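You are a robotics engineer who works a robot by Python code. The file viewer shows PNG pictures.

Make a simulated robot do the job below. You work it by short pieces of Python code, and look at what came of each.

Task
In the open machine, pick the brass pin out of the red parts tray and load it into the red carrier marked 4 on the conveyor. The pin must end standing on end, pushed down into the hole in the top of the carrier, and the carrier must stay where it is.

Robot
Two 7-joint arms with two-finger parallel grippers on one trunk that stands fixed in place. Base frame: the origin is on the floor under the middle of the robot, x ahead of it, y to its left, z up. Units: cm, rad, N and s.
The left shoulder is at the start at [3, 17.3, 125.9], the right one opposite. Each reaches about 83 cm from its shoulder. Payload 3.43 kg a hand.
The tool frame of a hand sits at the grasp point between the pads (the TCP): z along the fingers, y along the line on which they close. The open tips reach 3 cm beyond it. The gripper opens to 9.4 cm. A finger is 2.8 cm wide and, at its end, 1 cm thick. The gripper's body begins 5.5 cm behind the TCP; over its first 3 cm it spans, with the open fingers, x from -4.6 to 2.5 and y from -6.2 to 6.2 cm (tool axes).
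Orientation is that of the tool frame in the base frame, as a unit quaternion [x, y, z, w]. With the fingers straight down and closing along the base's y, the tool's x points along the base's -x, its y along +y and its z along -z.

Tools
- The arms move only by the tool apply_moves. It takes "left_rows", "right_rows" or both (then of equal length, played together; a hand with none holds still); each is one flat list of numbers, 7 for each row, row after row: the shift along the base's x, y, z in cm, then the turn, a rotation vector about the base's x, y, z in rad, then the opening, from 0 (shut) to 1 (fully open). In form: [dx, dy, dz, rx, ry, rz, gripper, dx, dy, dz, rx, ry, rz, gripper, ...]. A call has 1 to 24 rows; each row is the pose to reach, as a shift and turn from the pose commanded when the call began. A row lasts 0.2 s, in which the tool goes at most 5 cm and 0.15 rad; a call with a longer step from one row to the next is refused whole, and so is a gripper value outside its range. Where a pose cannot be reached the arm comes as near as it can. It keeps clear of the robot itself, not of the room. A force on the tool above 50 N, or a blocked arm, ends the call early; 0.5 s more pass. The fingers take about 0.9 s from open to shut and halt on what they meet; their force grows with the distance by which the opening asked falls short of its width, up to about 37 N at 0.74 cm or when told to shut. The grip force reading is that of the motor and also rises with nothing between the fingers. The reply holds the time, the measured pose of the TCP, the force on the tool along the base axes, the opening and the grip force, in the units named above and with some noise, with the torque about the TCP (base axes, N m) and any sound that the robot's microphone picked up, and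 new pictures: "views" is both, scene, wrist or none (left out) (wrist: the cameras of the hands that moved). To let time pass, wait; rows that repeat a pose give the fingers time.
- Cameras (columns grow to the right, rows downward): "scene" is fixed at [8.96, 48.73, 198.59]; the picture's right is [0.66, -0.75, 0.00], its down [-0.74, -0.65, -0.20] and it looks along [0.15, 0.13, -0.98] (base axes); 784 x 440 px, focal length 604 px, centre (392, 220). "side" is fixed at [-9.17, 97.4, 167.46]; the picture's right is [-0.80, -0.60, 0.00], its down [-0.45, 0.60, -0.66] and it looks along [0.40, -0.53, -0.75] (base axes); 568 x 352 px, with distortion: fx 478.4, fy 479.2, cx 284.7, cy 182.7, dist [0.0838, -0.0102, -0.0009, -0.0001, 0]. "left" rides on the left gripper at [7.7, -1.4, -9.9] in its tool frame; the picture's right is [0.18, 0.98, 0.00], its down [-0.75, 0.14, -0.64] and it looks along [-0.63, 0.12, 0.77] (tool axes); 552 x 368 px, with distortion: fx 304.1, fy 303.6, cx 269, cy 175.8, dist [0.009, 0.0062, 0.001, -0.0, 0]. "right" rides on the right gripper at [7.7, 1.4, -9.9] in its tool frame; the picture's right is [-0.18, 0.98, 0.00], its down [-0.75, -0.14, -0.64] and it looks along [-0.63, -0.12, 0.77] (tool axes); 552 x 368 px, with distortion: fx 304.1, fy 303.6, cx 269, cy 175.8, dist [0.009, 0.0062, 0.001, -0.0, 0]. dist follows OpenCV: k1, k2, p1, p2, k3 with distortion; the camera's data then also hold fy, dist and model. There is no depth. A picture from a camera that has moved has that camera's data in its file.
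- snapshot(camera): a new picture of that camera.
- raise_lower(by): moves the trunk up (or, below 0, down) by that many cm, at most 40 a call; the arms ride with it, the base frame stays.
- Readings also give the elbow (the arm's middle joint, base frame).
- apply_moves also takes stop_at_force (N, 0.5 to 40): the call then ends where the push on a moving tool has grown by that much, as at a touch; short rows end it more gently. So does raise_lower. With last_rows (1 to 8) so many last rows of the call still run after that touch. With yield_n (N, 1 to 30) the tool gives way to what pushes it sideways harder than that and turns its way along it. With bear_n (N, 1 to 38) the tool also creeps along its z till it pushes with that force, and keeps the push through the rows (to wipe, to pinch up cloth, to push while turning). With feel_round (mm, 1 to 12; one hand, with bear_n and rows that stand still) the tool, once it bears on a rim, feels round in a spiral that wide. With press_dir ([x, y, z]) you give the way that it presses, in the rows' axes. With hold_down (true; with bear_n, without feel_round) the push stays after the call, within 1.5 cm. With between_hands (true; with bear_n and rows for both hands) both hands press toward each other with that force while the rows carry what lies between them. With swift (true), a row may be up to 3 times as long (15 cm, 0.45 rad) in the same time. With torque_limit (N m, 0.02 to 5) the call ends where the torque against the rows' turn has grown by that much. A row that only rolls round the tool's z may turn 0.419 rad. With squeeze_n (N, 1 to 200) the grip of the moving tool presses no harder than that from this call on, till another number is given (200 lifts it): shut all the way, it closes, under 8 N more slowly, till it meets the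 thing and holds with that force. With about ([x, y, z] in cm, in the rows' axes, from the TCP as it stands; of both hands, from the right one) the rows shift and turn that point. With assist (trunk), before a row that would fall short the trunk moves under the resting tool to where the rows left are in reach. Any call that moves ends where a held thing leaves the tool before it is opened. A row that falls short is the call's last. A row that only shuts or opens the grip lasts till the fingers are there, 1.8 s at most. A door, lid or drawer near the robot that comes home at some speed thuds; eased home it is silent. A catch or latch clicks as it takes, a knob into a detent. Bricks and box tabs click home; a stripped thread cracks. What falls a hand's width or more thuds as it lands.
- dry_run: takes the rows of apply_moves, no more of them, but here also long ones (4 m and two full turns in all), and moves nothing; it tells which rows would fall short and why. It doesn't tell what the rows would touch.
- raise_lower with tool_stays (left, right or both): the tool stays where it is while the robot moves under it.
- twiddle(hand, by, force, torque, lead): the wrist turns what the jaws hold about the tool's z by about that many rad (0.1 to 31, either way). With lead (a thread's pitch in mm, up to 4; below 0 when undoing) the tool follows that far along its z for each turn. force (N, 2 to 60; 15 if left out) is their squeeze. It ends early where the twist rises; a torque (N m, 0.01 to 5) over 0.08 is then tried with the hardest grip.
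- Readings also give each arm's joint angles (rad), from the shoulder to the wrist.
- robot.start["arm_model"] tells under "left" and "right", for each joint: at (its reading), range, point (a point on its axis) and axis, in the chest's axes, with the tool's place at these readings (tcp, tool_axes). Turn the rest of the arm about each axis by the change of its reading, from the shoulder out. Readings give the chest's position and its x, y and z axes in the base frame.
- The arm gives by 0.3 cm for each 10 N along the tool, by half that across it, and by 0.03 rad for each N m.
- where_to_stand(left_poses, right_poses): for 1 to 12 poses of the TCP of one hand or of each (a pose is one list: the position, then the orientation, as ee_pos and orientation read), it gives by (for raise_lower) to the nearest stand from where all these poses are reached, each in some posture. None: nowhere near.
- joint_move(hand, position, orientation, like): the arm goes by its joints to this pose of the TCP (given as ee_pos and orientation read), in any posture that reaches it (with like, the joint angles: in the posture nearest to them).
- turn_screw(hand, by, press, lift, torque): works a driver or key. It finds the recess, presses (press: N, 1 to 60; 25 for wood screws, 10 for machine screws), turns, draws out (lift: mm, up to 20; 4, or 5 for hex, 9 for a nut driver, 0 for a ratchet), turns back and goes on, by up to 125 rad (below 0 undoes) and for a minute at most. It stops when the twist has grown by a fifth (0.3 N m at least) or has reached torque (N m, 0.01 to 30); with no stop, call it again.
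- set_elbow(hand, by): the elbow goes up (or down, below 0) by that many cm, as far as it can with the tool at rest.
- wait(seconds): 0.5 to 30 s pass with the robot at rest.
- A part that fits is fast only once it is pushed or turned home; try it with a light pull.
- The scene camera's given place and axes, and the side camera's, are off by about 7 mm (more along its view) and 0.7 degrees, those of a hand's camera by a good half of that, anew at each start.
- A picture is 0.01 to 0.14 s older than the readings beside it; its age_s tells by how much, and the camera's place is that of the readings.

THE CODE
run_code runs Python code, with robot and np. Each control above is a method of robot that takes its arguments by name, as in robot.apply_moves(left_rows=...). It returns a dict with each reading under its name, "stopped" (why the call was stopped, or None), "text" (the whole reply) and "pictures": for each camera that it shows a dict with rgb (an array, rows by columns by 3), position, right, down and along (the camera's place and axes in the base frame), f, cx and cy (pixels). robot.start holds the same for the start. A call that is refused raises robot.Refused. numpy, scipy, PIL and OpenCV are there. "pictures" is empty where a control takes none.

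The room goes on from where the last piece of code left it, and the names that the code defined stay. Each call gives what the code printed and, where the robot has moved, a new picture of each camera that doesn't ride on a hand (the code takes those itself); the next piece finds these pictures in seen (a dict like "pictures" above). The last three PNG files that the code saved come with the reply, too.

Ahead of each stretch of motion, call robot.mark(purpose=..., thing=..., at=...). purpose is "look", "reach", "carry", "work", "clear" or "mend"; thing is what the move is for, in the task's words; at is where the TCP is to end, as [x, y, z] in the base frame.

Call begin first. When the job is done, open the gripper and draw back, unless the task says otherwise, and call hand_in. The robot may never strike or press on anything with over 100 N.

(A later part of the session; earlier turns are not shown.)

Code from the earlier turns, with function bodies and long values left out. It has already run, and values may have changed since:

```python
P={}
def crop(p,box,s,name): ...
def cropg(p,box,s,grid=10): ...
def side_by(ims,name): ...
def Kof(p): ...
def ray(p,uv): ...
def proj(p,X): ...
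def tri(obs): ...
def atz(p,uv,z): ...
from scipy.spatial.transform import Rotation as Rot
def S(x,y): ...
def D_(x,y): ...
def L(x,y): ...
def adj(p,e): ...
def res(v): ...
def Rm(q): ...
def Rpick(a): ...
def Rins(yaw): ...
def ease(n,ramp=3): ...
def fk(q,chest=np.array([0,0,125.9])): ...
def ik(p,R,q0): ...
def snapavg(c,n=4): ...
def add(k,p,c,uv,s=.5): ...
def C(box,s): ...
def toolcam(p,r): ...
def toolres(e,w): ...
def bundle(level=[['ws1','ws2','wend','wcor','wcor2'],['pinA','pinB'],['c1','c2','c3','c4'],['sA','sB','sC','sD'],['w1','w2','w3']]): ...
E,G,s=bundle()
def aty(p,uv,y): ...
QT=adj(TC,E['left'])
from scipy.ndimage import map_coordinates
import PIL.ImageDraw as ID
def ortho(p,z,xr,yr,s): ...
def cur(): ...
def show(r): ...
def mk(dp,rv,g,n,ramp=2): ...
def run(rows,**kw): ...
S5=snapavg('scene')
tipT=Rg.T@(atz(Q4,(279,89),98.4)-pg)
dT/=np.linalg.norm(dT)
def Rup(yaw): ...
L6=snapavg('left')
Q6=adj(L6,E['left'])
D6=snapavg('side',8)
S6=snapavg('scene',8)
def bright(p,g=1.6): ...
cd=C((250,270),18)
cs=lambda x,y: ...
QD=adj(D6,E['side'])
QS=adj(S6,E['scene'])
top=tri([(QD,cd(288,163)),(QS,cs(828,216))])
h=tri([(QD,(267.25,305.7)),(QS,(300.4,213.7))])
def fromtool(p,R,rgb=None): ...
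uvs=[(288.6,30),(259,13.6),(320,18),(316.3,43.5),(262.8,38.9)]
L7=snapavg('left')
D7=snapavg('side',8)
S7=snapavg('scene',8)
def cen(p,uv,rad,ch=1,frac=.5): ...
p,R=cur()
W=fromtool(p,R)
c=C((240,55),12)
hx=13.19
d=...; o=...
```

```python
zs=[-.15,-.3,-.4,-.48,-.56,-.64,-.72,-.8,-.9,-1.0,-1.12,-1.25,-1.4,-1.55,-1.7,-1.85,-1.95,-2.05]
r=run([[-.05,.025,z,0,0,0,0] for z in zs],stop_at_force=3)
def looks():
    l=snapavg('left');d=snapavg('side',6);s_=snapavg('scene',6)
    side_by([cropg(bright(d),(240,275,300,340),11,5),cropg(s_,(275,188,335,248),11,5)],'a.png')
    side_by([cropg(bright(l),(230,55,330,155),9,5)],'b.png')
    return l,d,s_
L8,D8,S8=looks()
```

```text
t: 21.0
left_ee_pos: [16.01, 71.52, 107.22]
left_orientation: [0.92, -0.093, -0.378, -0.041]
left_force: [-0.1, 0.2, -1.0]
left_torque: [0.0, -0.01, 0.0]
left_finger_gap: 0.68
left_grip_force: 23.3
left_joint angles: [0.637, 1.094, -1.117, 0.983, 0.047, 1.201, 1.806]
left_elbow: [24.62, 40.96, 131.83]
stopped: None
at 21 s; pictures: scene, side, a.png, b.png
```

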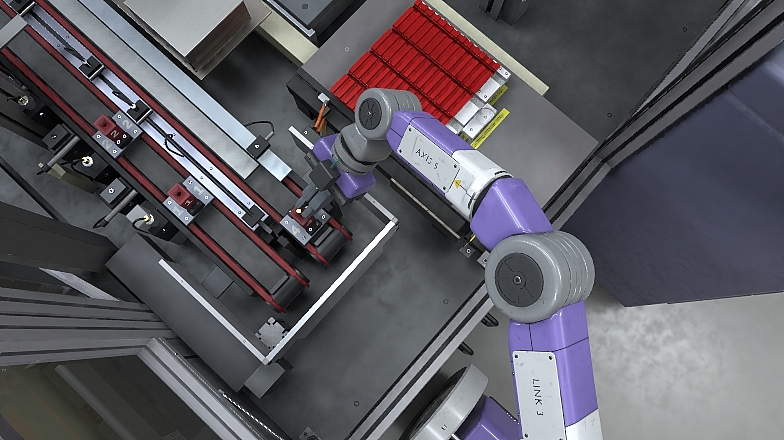

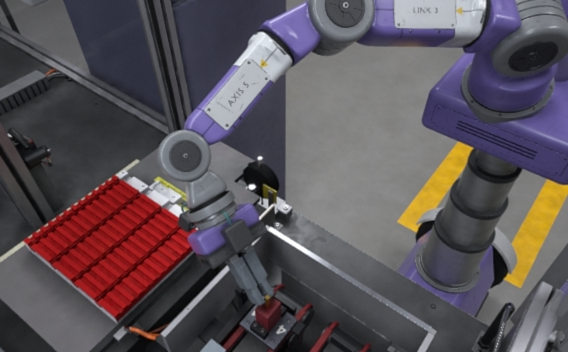

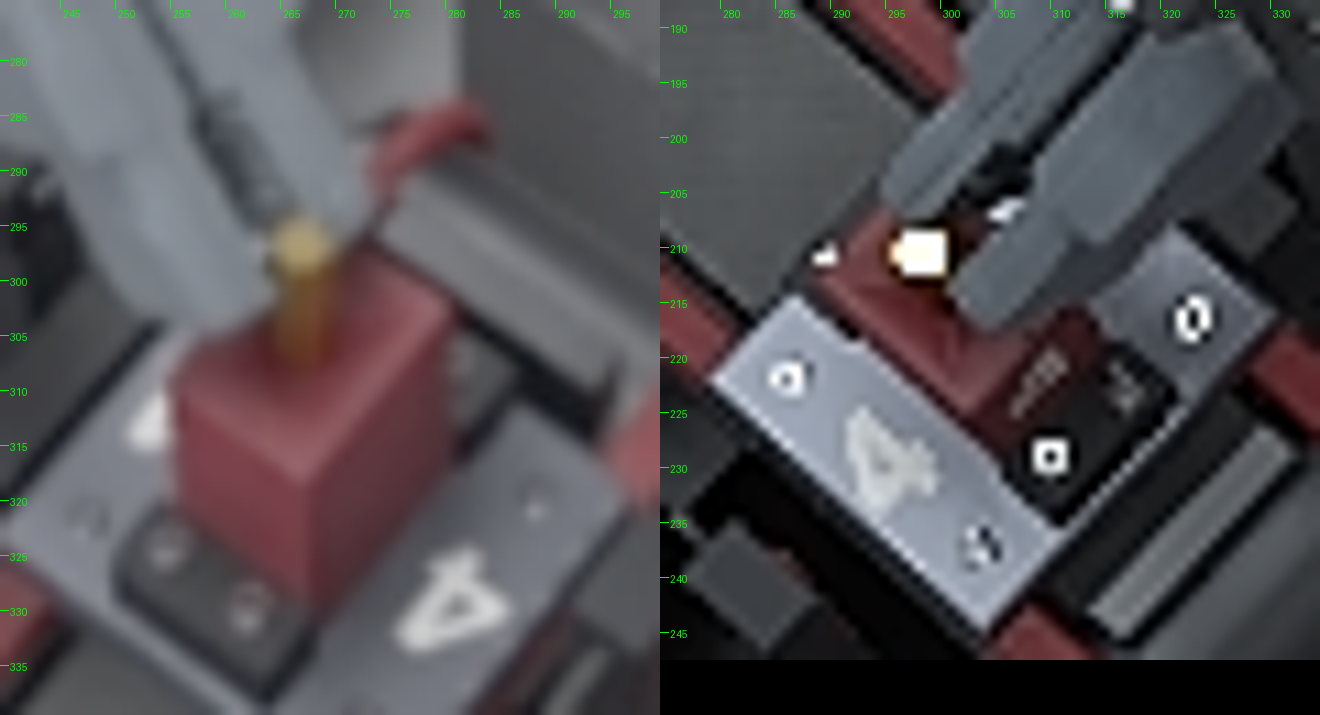

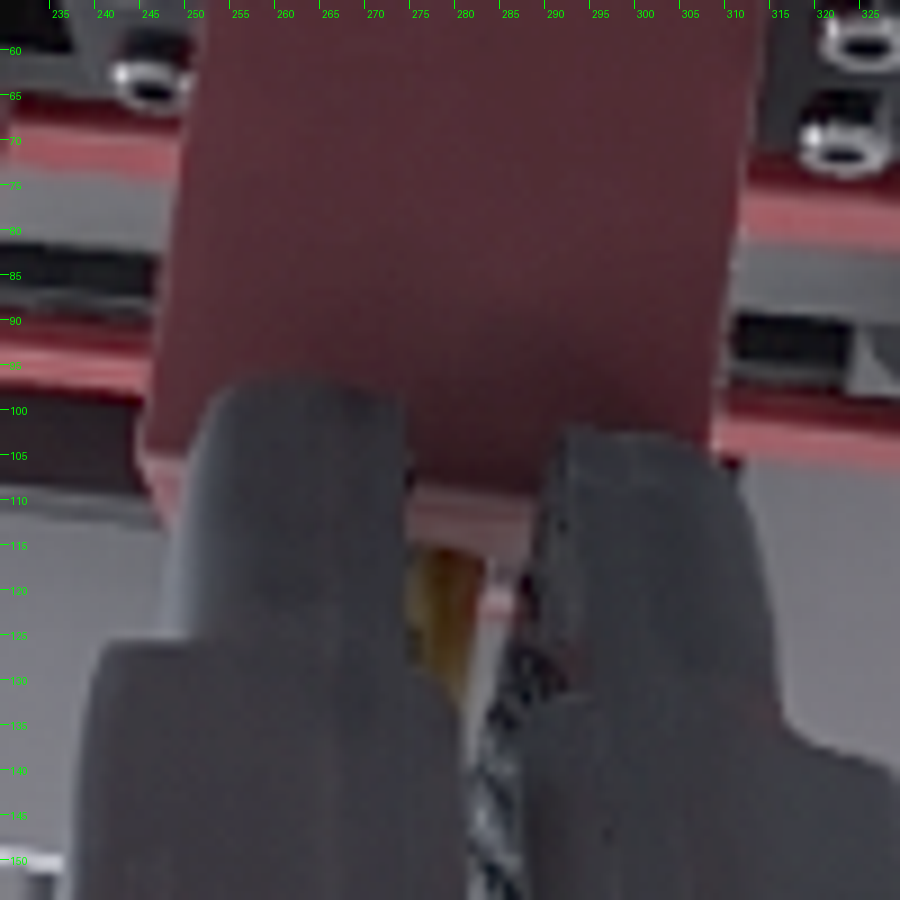

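```python
p,R=cur()
robot.mark(purpose="clear",thing="brass pin",at=p.round(1).tolist())
r=run([[0,0,0,0,0,0,.2]])
L9,D9,S9=looks()
```

```text
t: 21.8
left_ee_pos: [16.01, 71.52, 107.21]
left_orientation: [0.92, -0.093, -0.378, -0.041]
left_force: [-0.8, 0.4, 0.6]
left_mean force: [0.07, 0.08, -0.19]
left_torque: [0.0, -0.03, 0.02]
left_finger_gap: 1.9
left_grip_force: 0.1
left_joint angles: [0.637, 1.094, -1.117, 0.981, 0.047, 1.201, 1.806]
left_elbow: [24.62, 40.96, 131.83]
stopped: None
at 22 s; pictures: scene, side, a.png, b.png
```

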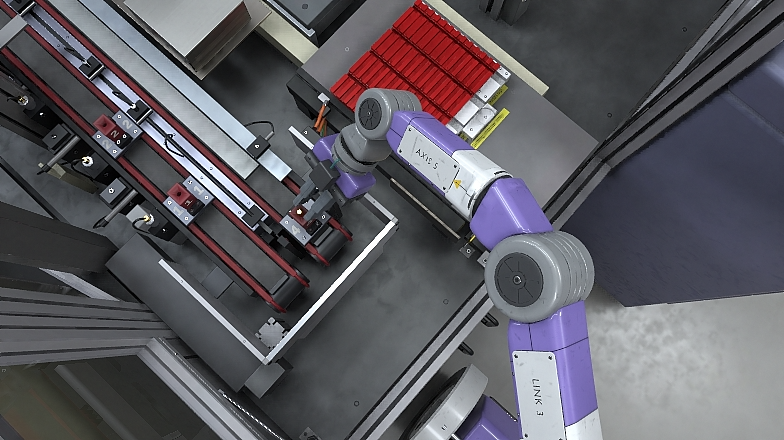

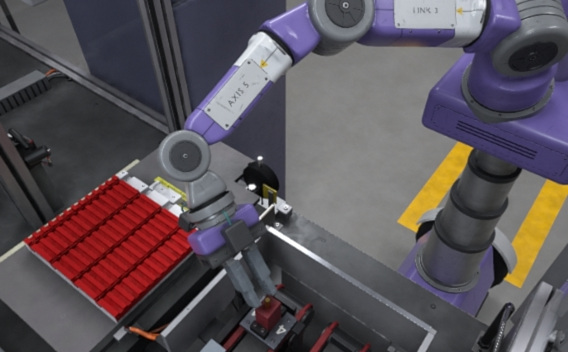

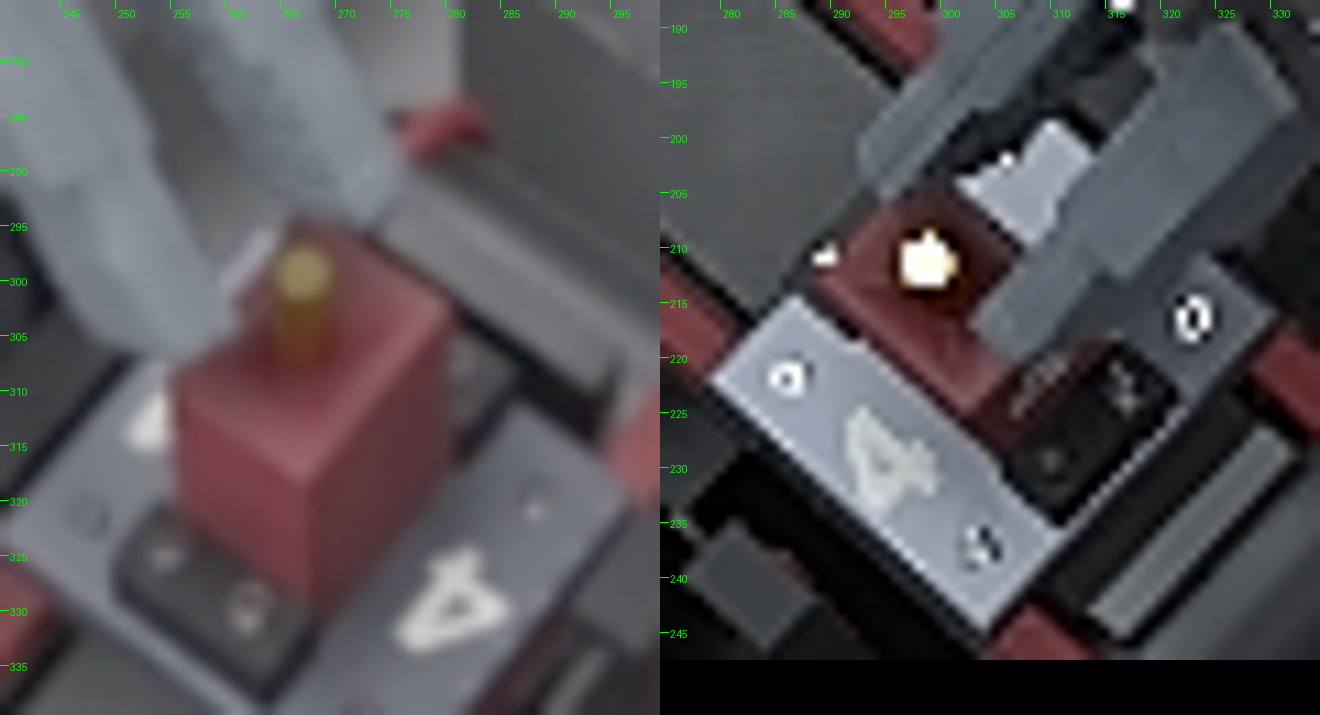

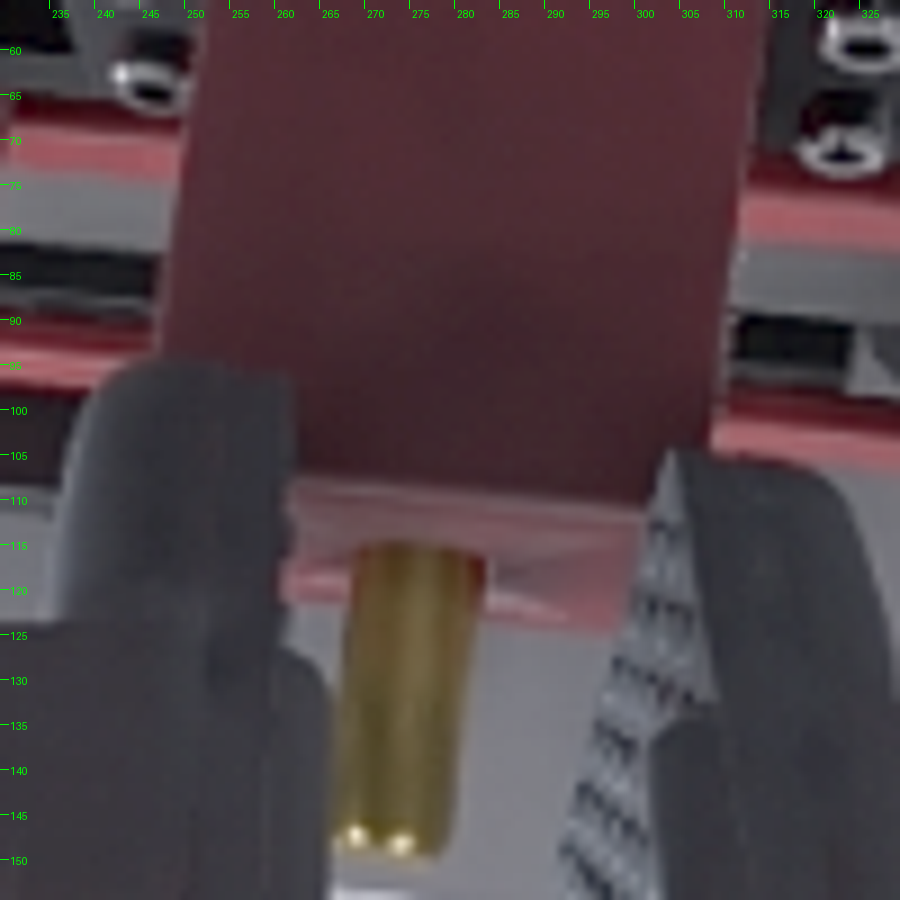

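```python
def pintop(D,S_,a_=(266.9,299.3),b_=(298.8,211.2)):
    return tri([(QD,cen(D,a_,3.3,1)),(QS,cen(S_,b_,3.5))])
print('pin top',pintop(D9,S9))
p,R=cur();hk=(p+R@tipT)[:2]
v=np.cross(R[:,2],[0,0,-1]);rv=v/np.linalg.norm(v)*np.arcsin(np.linalg.norm(v))
e0=p+3*R[:,2];e1=np.r_[hk,106.8]
rows=[]
for i,t in enumerate(ease(8,2)):
    e=e0+(e1-e0)*t+[0,0,1.3*np.sin(np.pi*t)]
    Rt=Rot.from_rotvec(rv*t).as_matrix()@R
    rows.append(np.r_[e-3*Rt[:,2]-p,rv*t,[.2,.2,.2,.14,0,0,0,0][i]])
rows=np.array(rows)
d=robot.dry_run(left_rows=rows.ravel().tolist())['text'];print(d)
if d.startswith('every row'):
    robot.mark(purpose="reach",thing="top of the brass pin",at=(e1+[0,0,3]).round(1).tolist())
    r=run(rows)
    L10,D10,S10=looks()
    crop(L10,(0,0,552,368),2,'c.png')
```

```text
pin top (array([ 13.19,  72.09, 106.03]), [0.0, 0.0])
every row is in reach
t: 23.9
left_ee_pos: [13.17, 72.21, 109.68]
left_orientation: [0.995, -0.103, -0.001, 0.0]
left_force: [0.5, 1.1, -1.1]
left_torque: [0.03, 0.01, 0.0]
left_finger_gap: 0.0
left_grip_force: 23.7
left_joint angles: [0.979, 0.691, -0.73, 1.15, 0.466, 1.101, 1.29]
left_elbow: [13.47, 43.93, 140.96]
stopped: None
at 24 s; pictures: scene, side, a.png, b.png, c.png
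```

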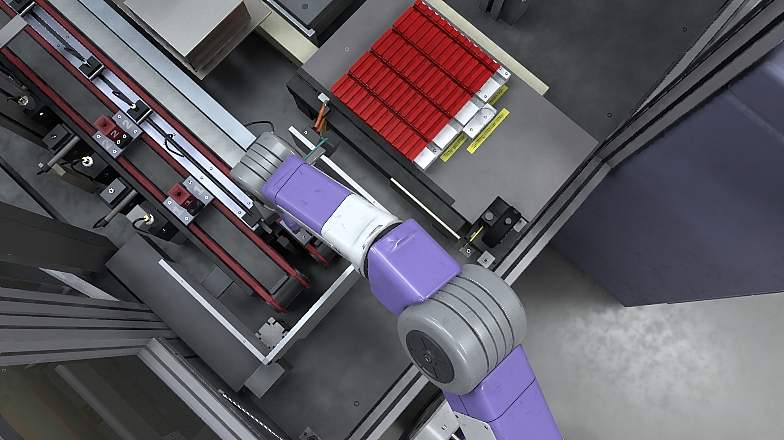

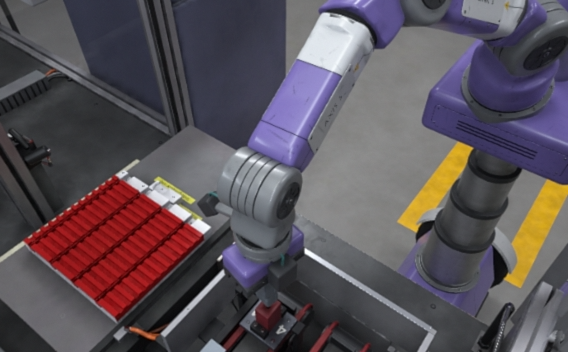

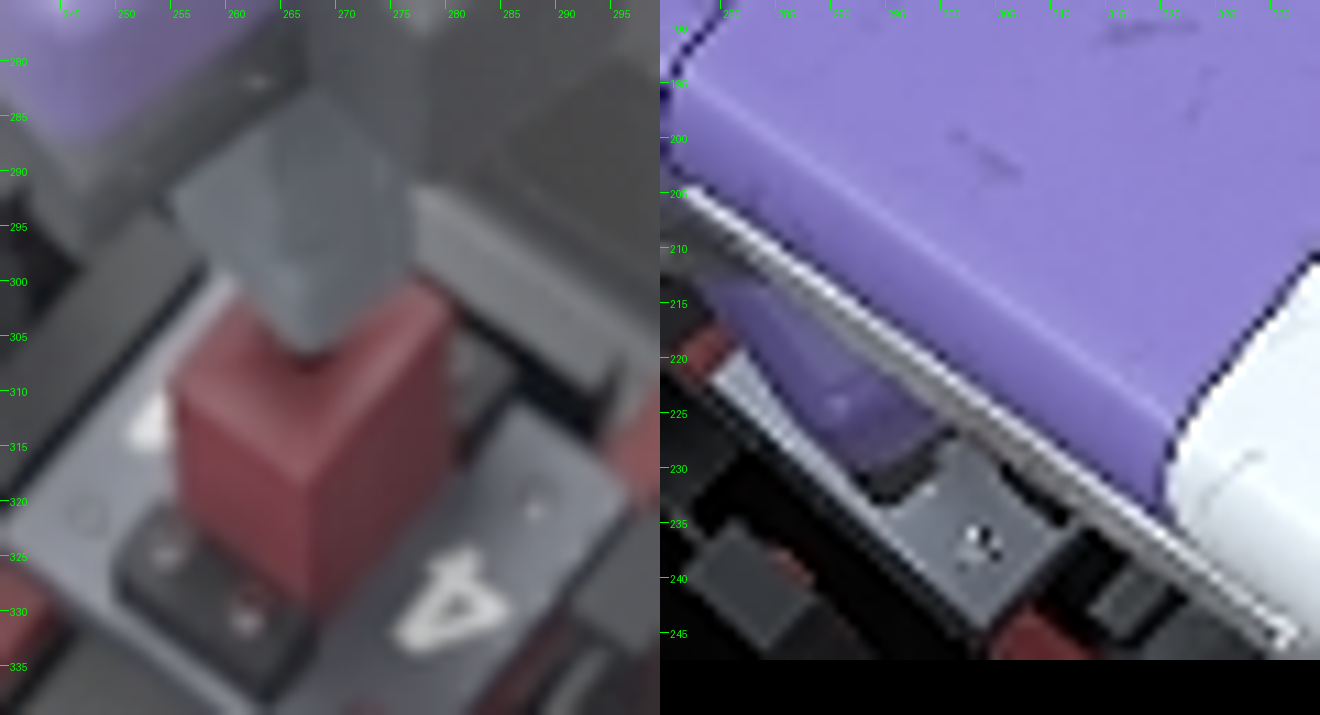

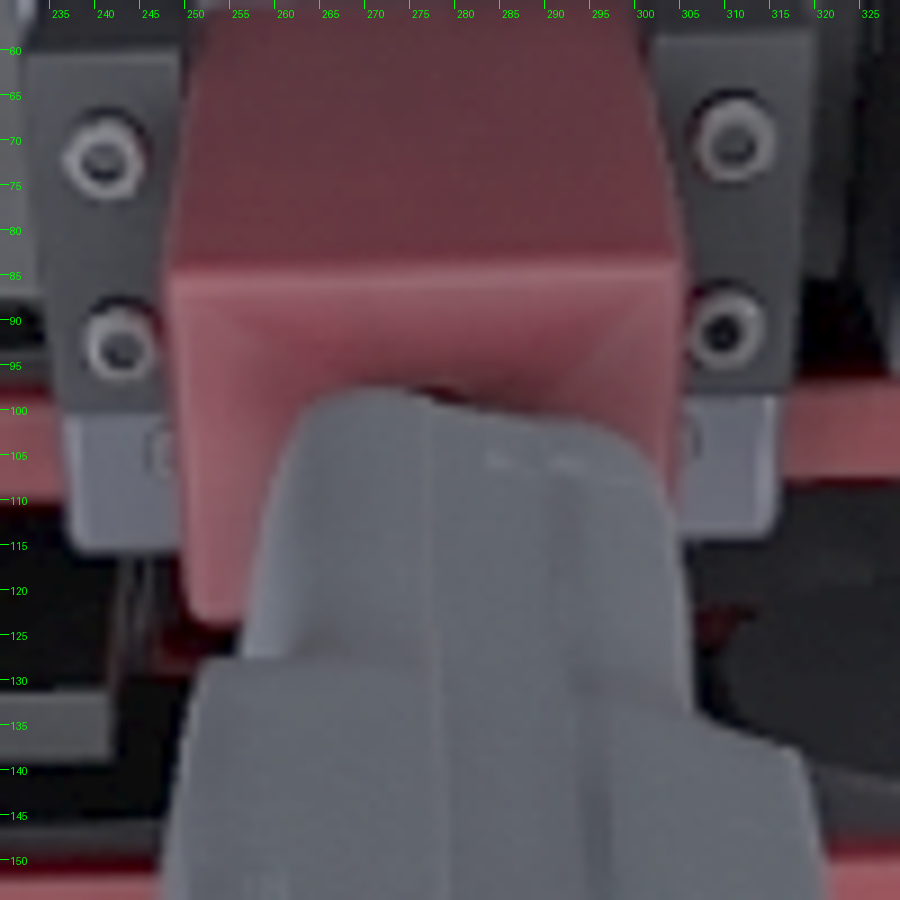

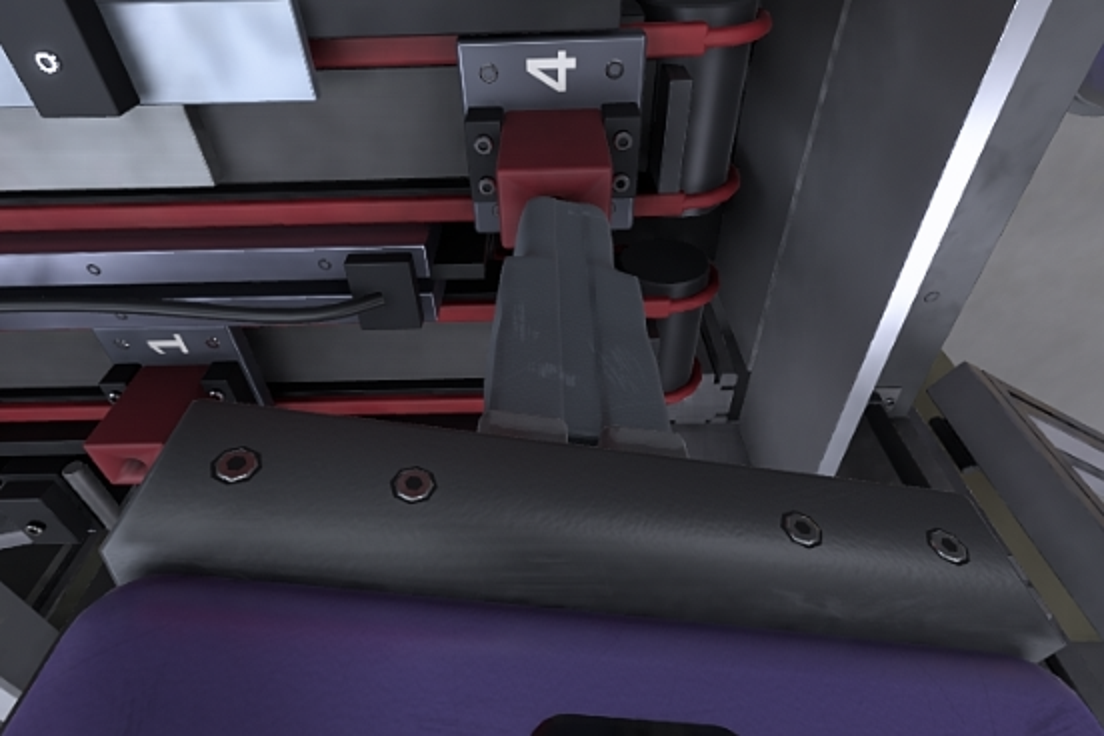

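```python
p,R=cur();W=fromtool(p,R)
print([atz(W,uv,104.25).round(2) for uv in[(248,84.5),(305.5,83.3),(250.5,123.7)]])
robot.mark(purpose="work",thing="push the brass pin down into the hole of carrier 4",at=[13.15,72.15,109.0])
zs=[-.2,-.4]+list(-.4-.12*np.arange(1,17))
r=run([[0,-.06,z,0,0,0,0] for z in zs],stop_at_force=15)
L11,D11,S11=looks()
```

```text
[array([ 14.32,  73.73, 104.25]), array([ 14.31,  70.67, 104.25]), array([ 11.93,  73.76, 104.25])]
t: 26.9
left_ee_pos: [13.05, 72.03, 109.06]
left_orientation: [0.995, -0.103, -0.001, -0.001]
left_force: [-0.2, -0.2, 1.3]
left_torque: [0.06, 0.02, 0.0]
left_finger_gap: 0.0
left_grip_force: 23.6
left_joint angles: [0.983, 0.702, -0.724, 1.154, 0.469, 1.091, 1.288]
left_elbow: [13.49, 44.25, 140.27]
stopped in row 13 (left hand): the force on the tool changed by as much as was asked; the commanded pose now lies on the row's line, as far along as the tool got
stopped: stopped in row 13 (left hand): the force on the tool changed by as much as was asked; the commanded pose now lies on the row's line, as far along as the tool got
at 27 s; pictures: scene, side, a.png, b.png
```

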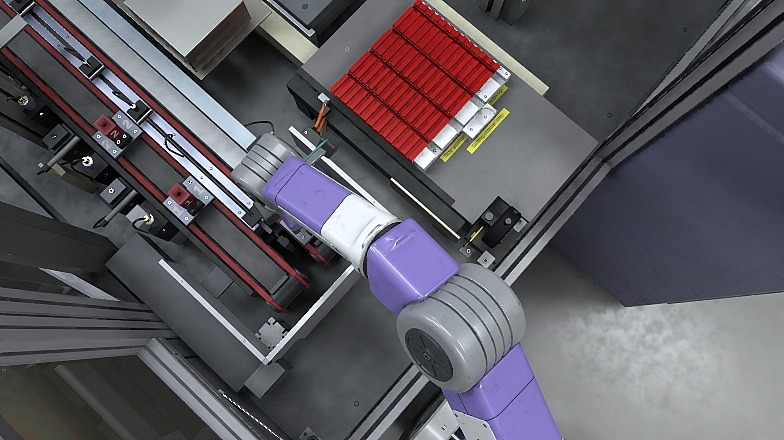

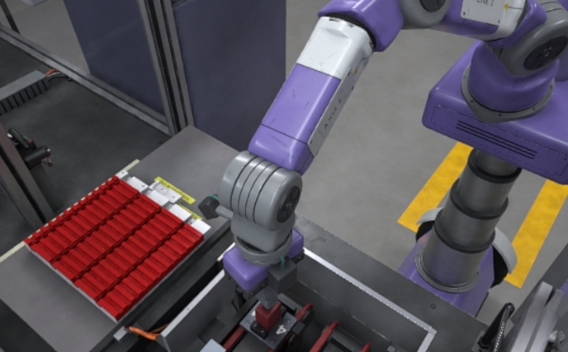

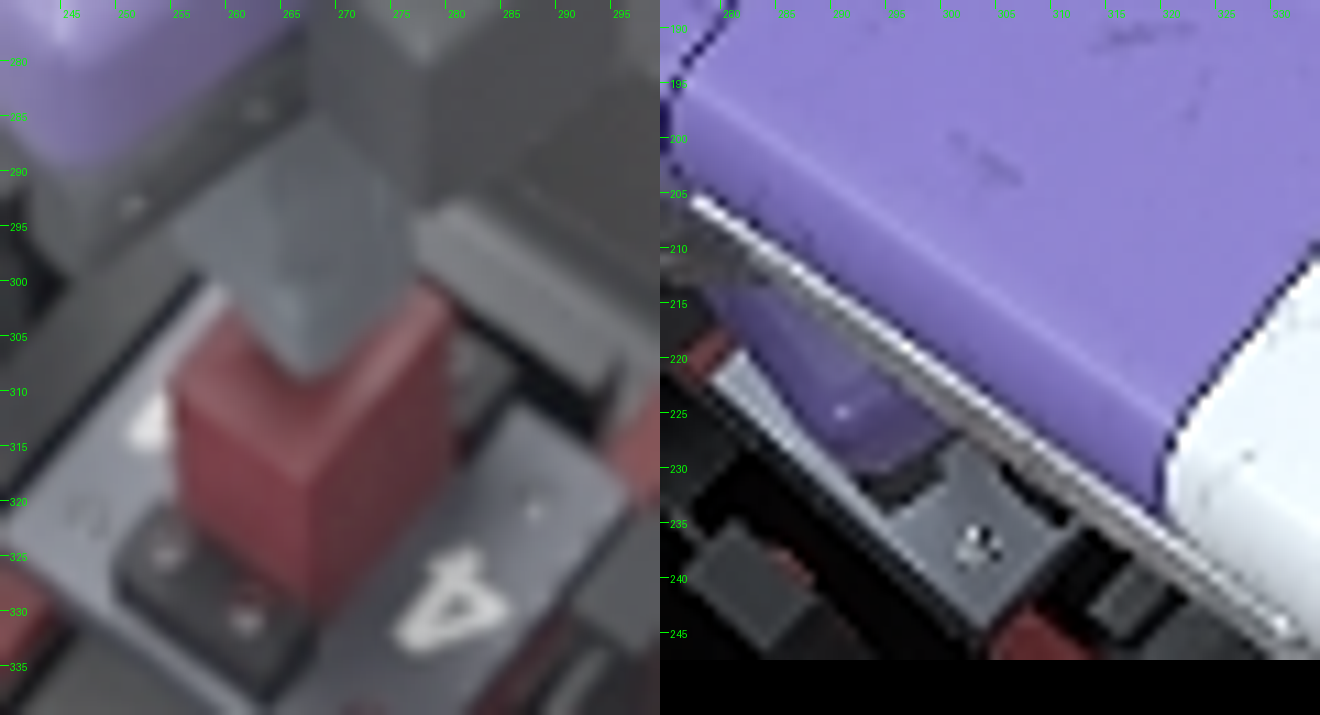

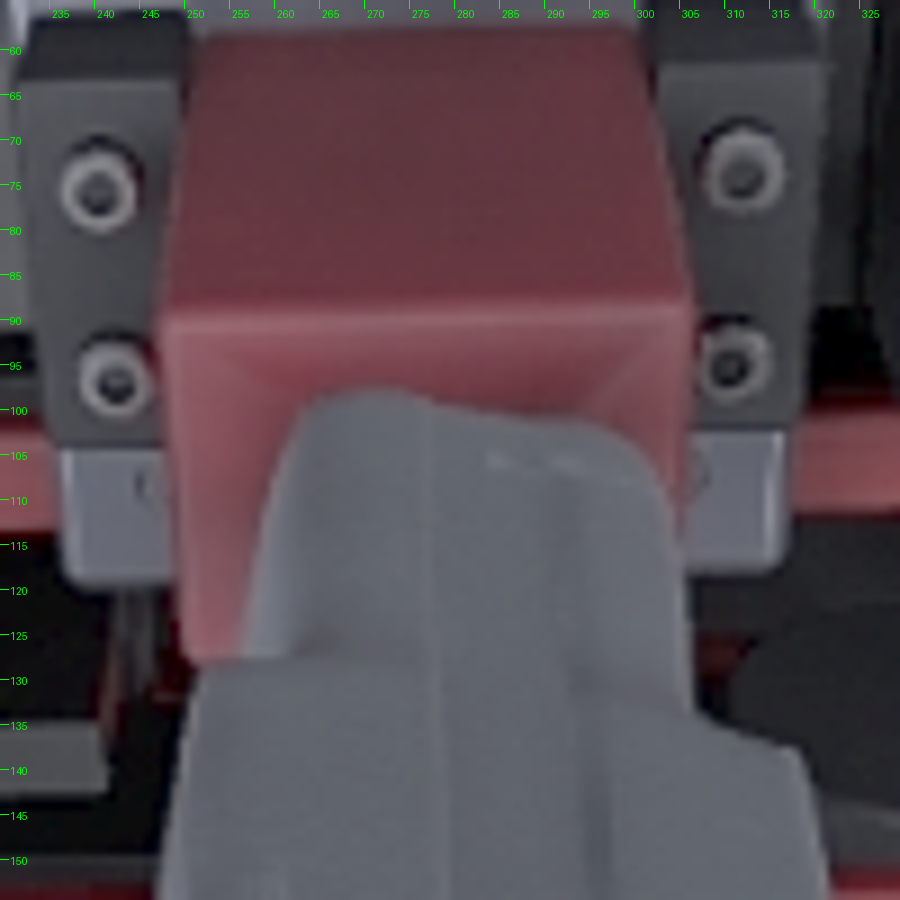

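```python
box=(294,207,308,221);sc=50
im=cropg(bright(S5,2.2),box,sc,2);d=ID.Draw(im);th=np.linspace(0,2*np.pi,60)
for dep,col in[(0,'cyan'),(2.2,'yellow'),(3.0,'blue')]:
    uv=proj(QS,np.c_[13.19+.42*np.cos(th),72.1+.42*np.sin(th),np.full(60,104.18-dep)])
    d.line([tuple(x) for x in (uv-box[:2]+.5)*sc],fill=col,width=2)
im.save('a.png');print(S5['rgb'][210:219,296:305,1])
```

```text
[[67 64 54 43 56 40 42 50 60]
 [66 56 48 40 54 50 46 44 51]
 [47 40 41 48 12 17 20 48 44]
 [56 47 44  0  0  0  0 21 50]
 [44 42 39 13  0 26 26 29 55]
 [42 39 44  0 11 26 14 51 54]
 [52 43 50 28 28 30 46 58 55]
 [64 53 49 49 57 63 52 56 60]
 [88 68 58 50 47 62 51 60 70]]
at 27 s; pictures: a.png
```

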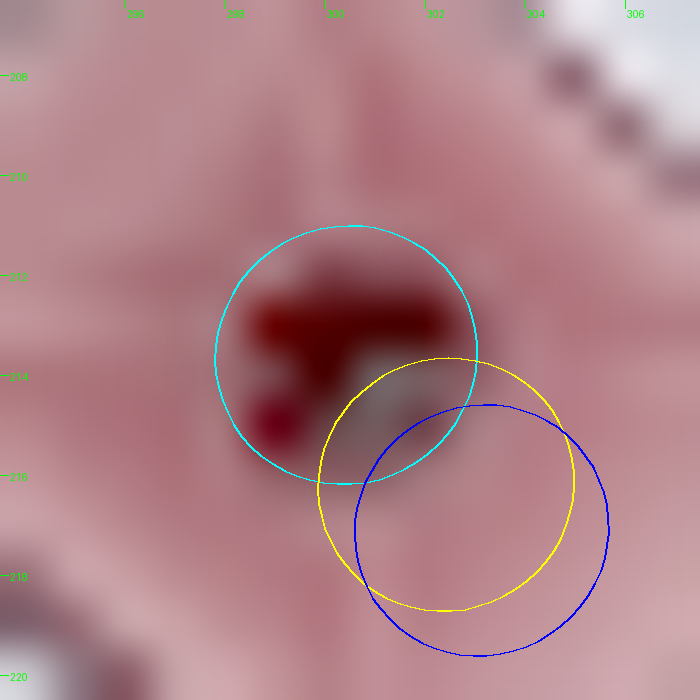

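```python
p,R=cur()
robot.mark(purpose="clear",thing="brass pin in carrier 4",at=(p+[0,-14,15]).round(1).tolist())
rows=[[0,-14*t**2,15*t,0,0,0,min(1,max(0,(i-1)/4))] for i,t in enumerate(ease(9,3))]
r=run(rows)
L12,D12,S12=looks()
print('pin top',pintop(D12,S12))
side_by([cropg(P['scene'],(60,0,540,330),2,40),cropg(S12,(60,0,540,330),2,40)],'c.png')
crop(L12,(0,0,552,368),2,'b.png')
```

```text
t: 29.2
left_ee_pos: [13.21, 57.98, 123.91]
left_orientation: [0.995, -0.103, -0.003, -0.001]
left_force: [0.1, 0.8, 0.1]
left_torque: [0.0, 0.03, -0.04]
left_finger_gap: 9.4
left_grip_force: 0.0
left_joint angles: [0.374, -0.003, -0.881, 1.723, -0.131, 1.091, 1.721]
left_elbow: [4.02, 31.57, 155.07]
stopped: None
pin top (array([ 13.2 ,  72.09, 106.02]), [0.0, 0.0])
at 29 s; pictures: scene, side, a.png, c.png, b.png
```

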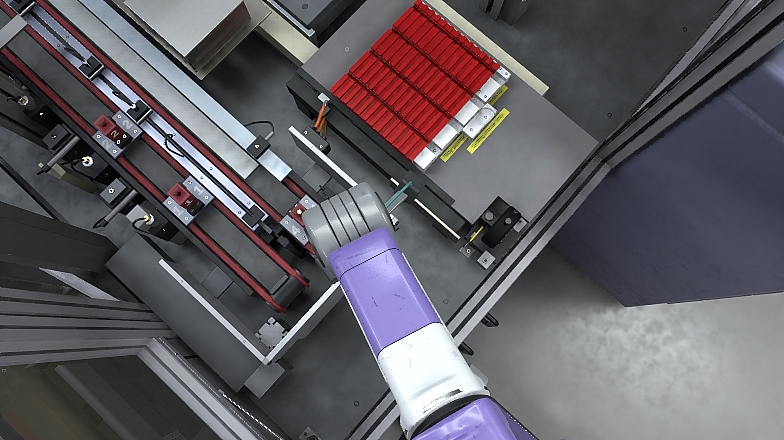

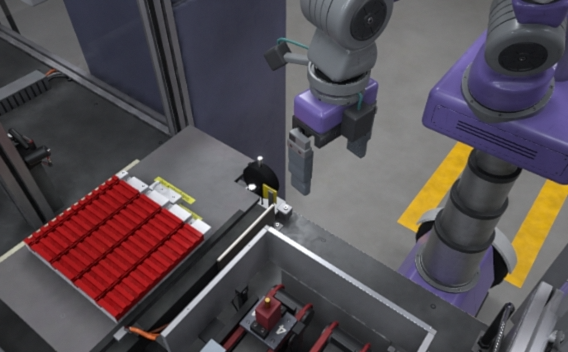

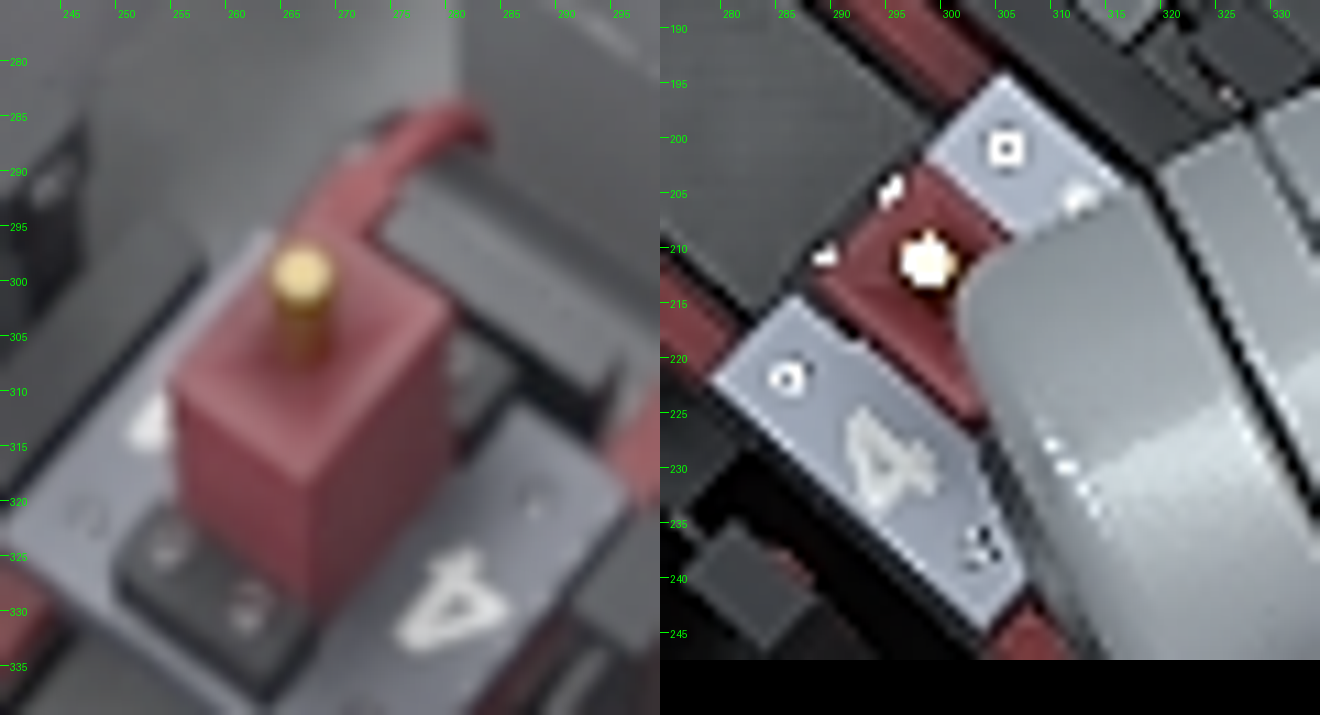

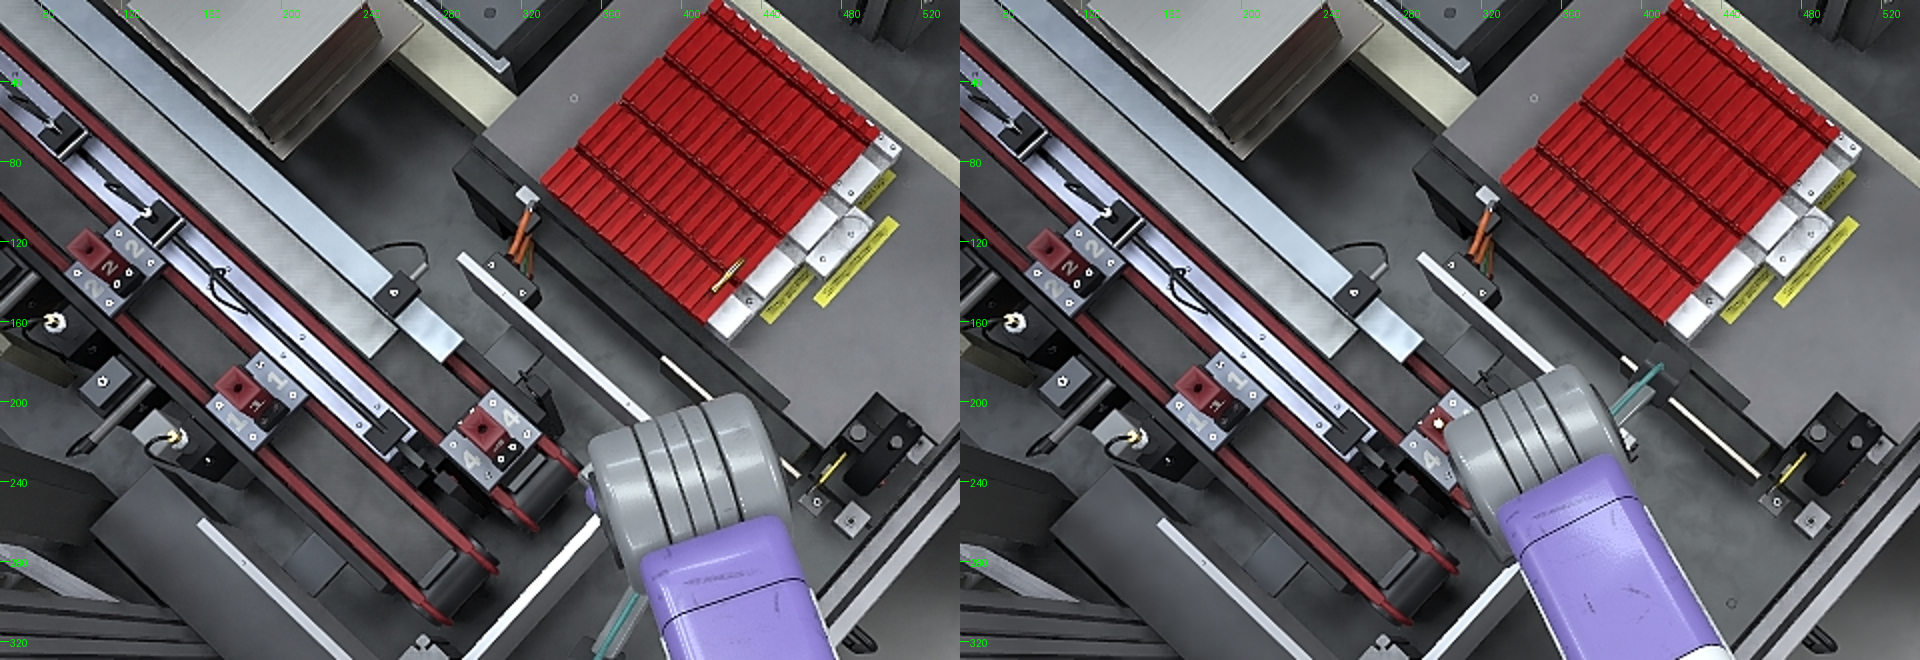

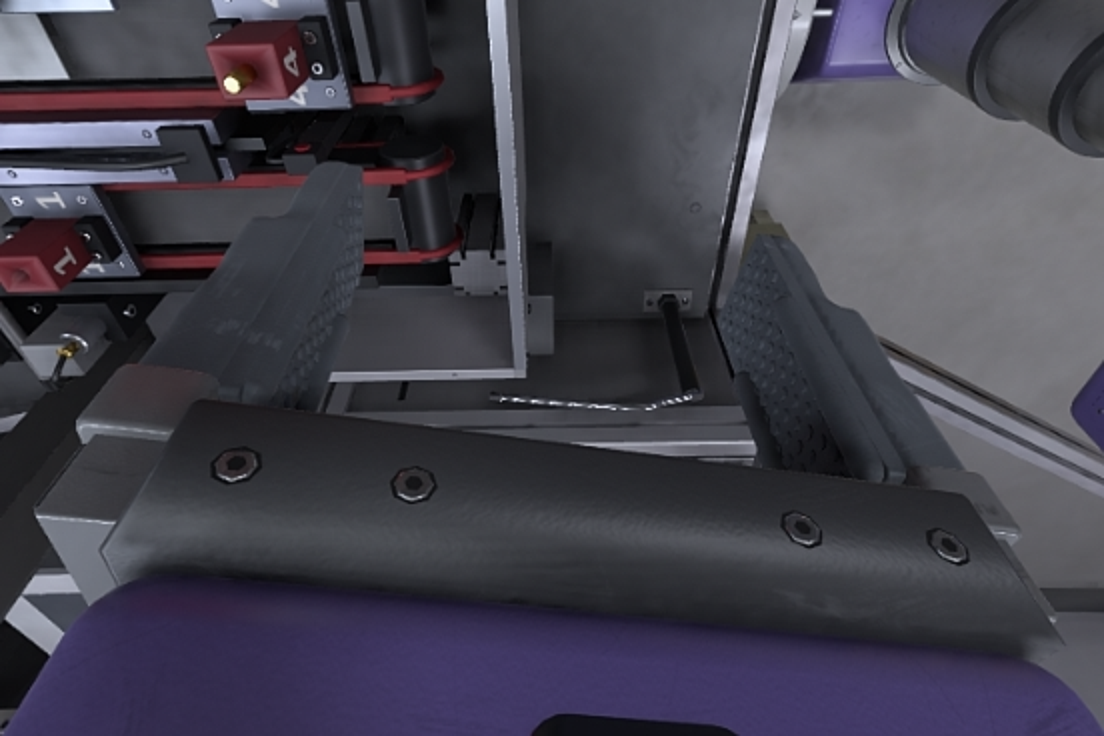

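Request:
hand_in()

```text
Handed in.
```

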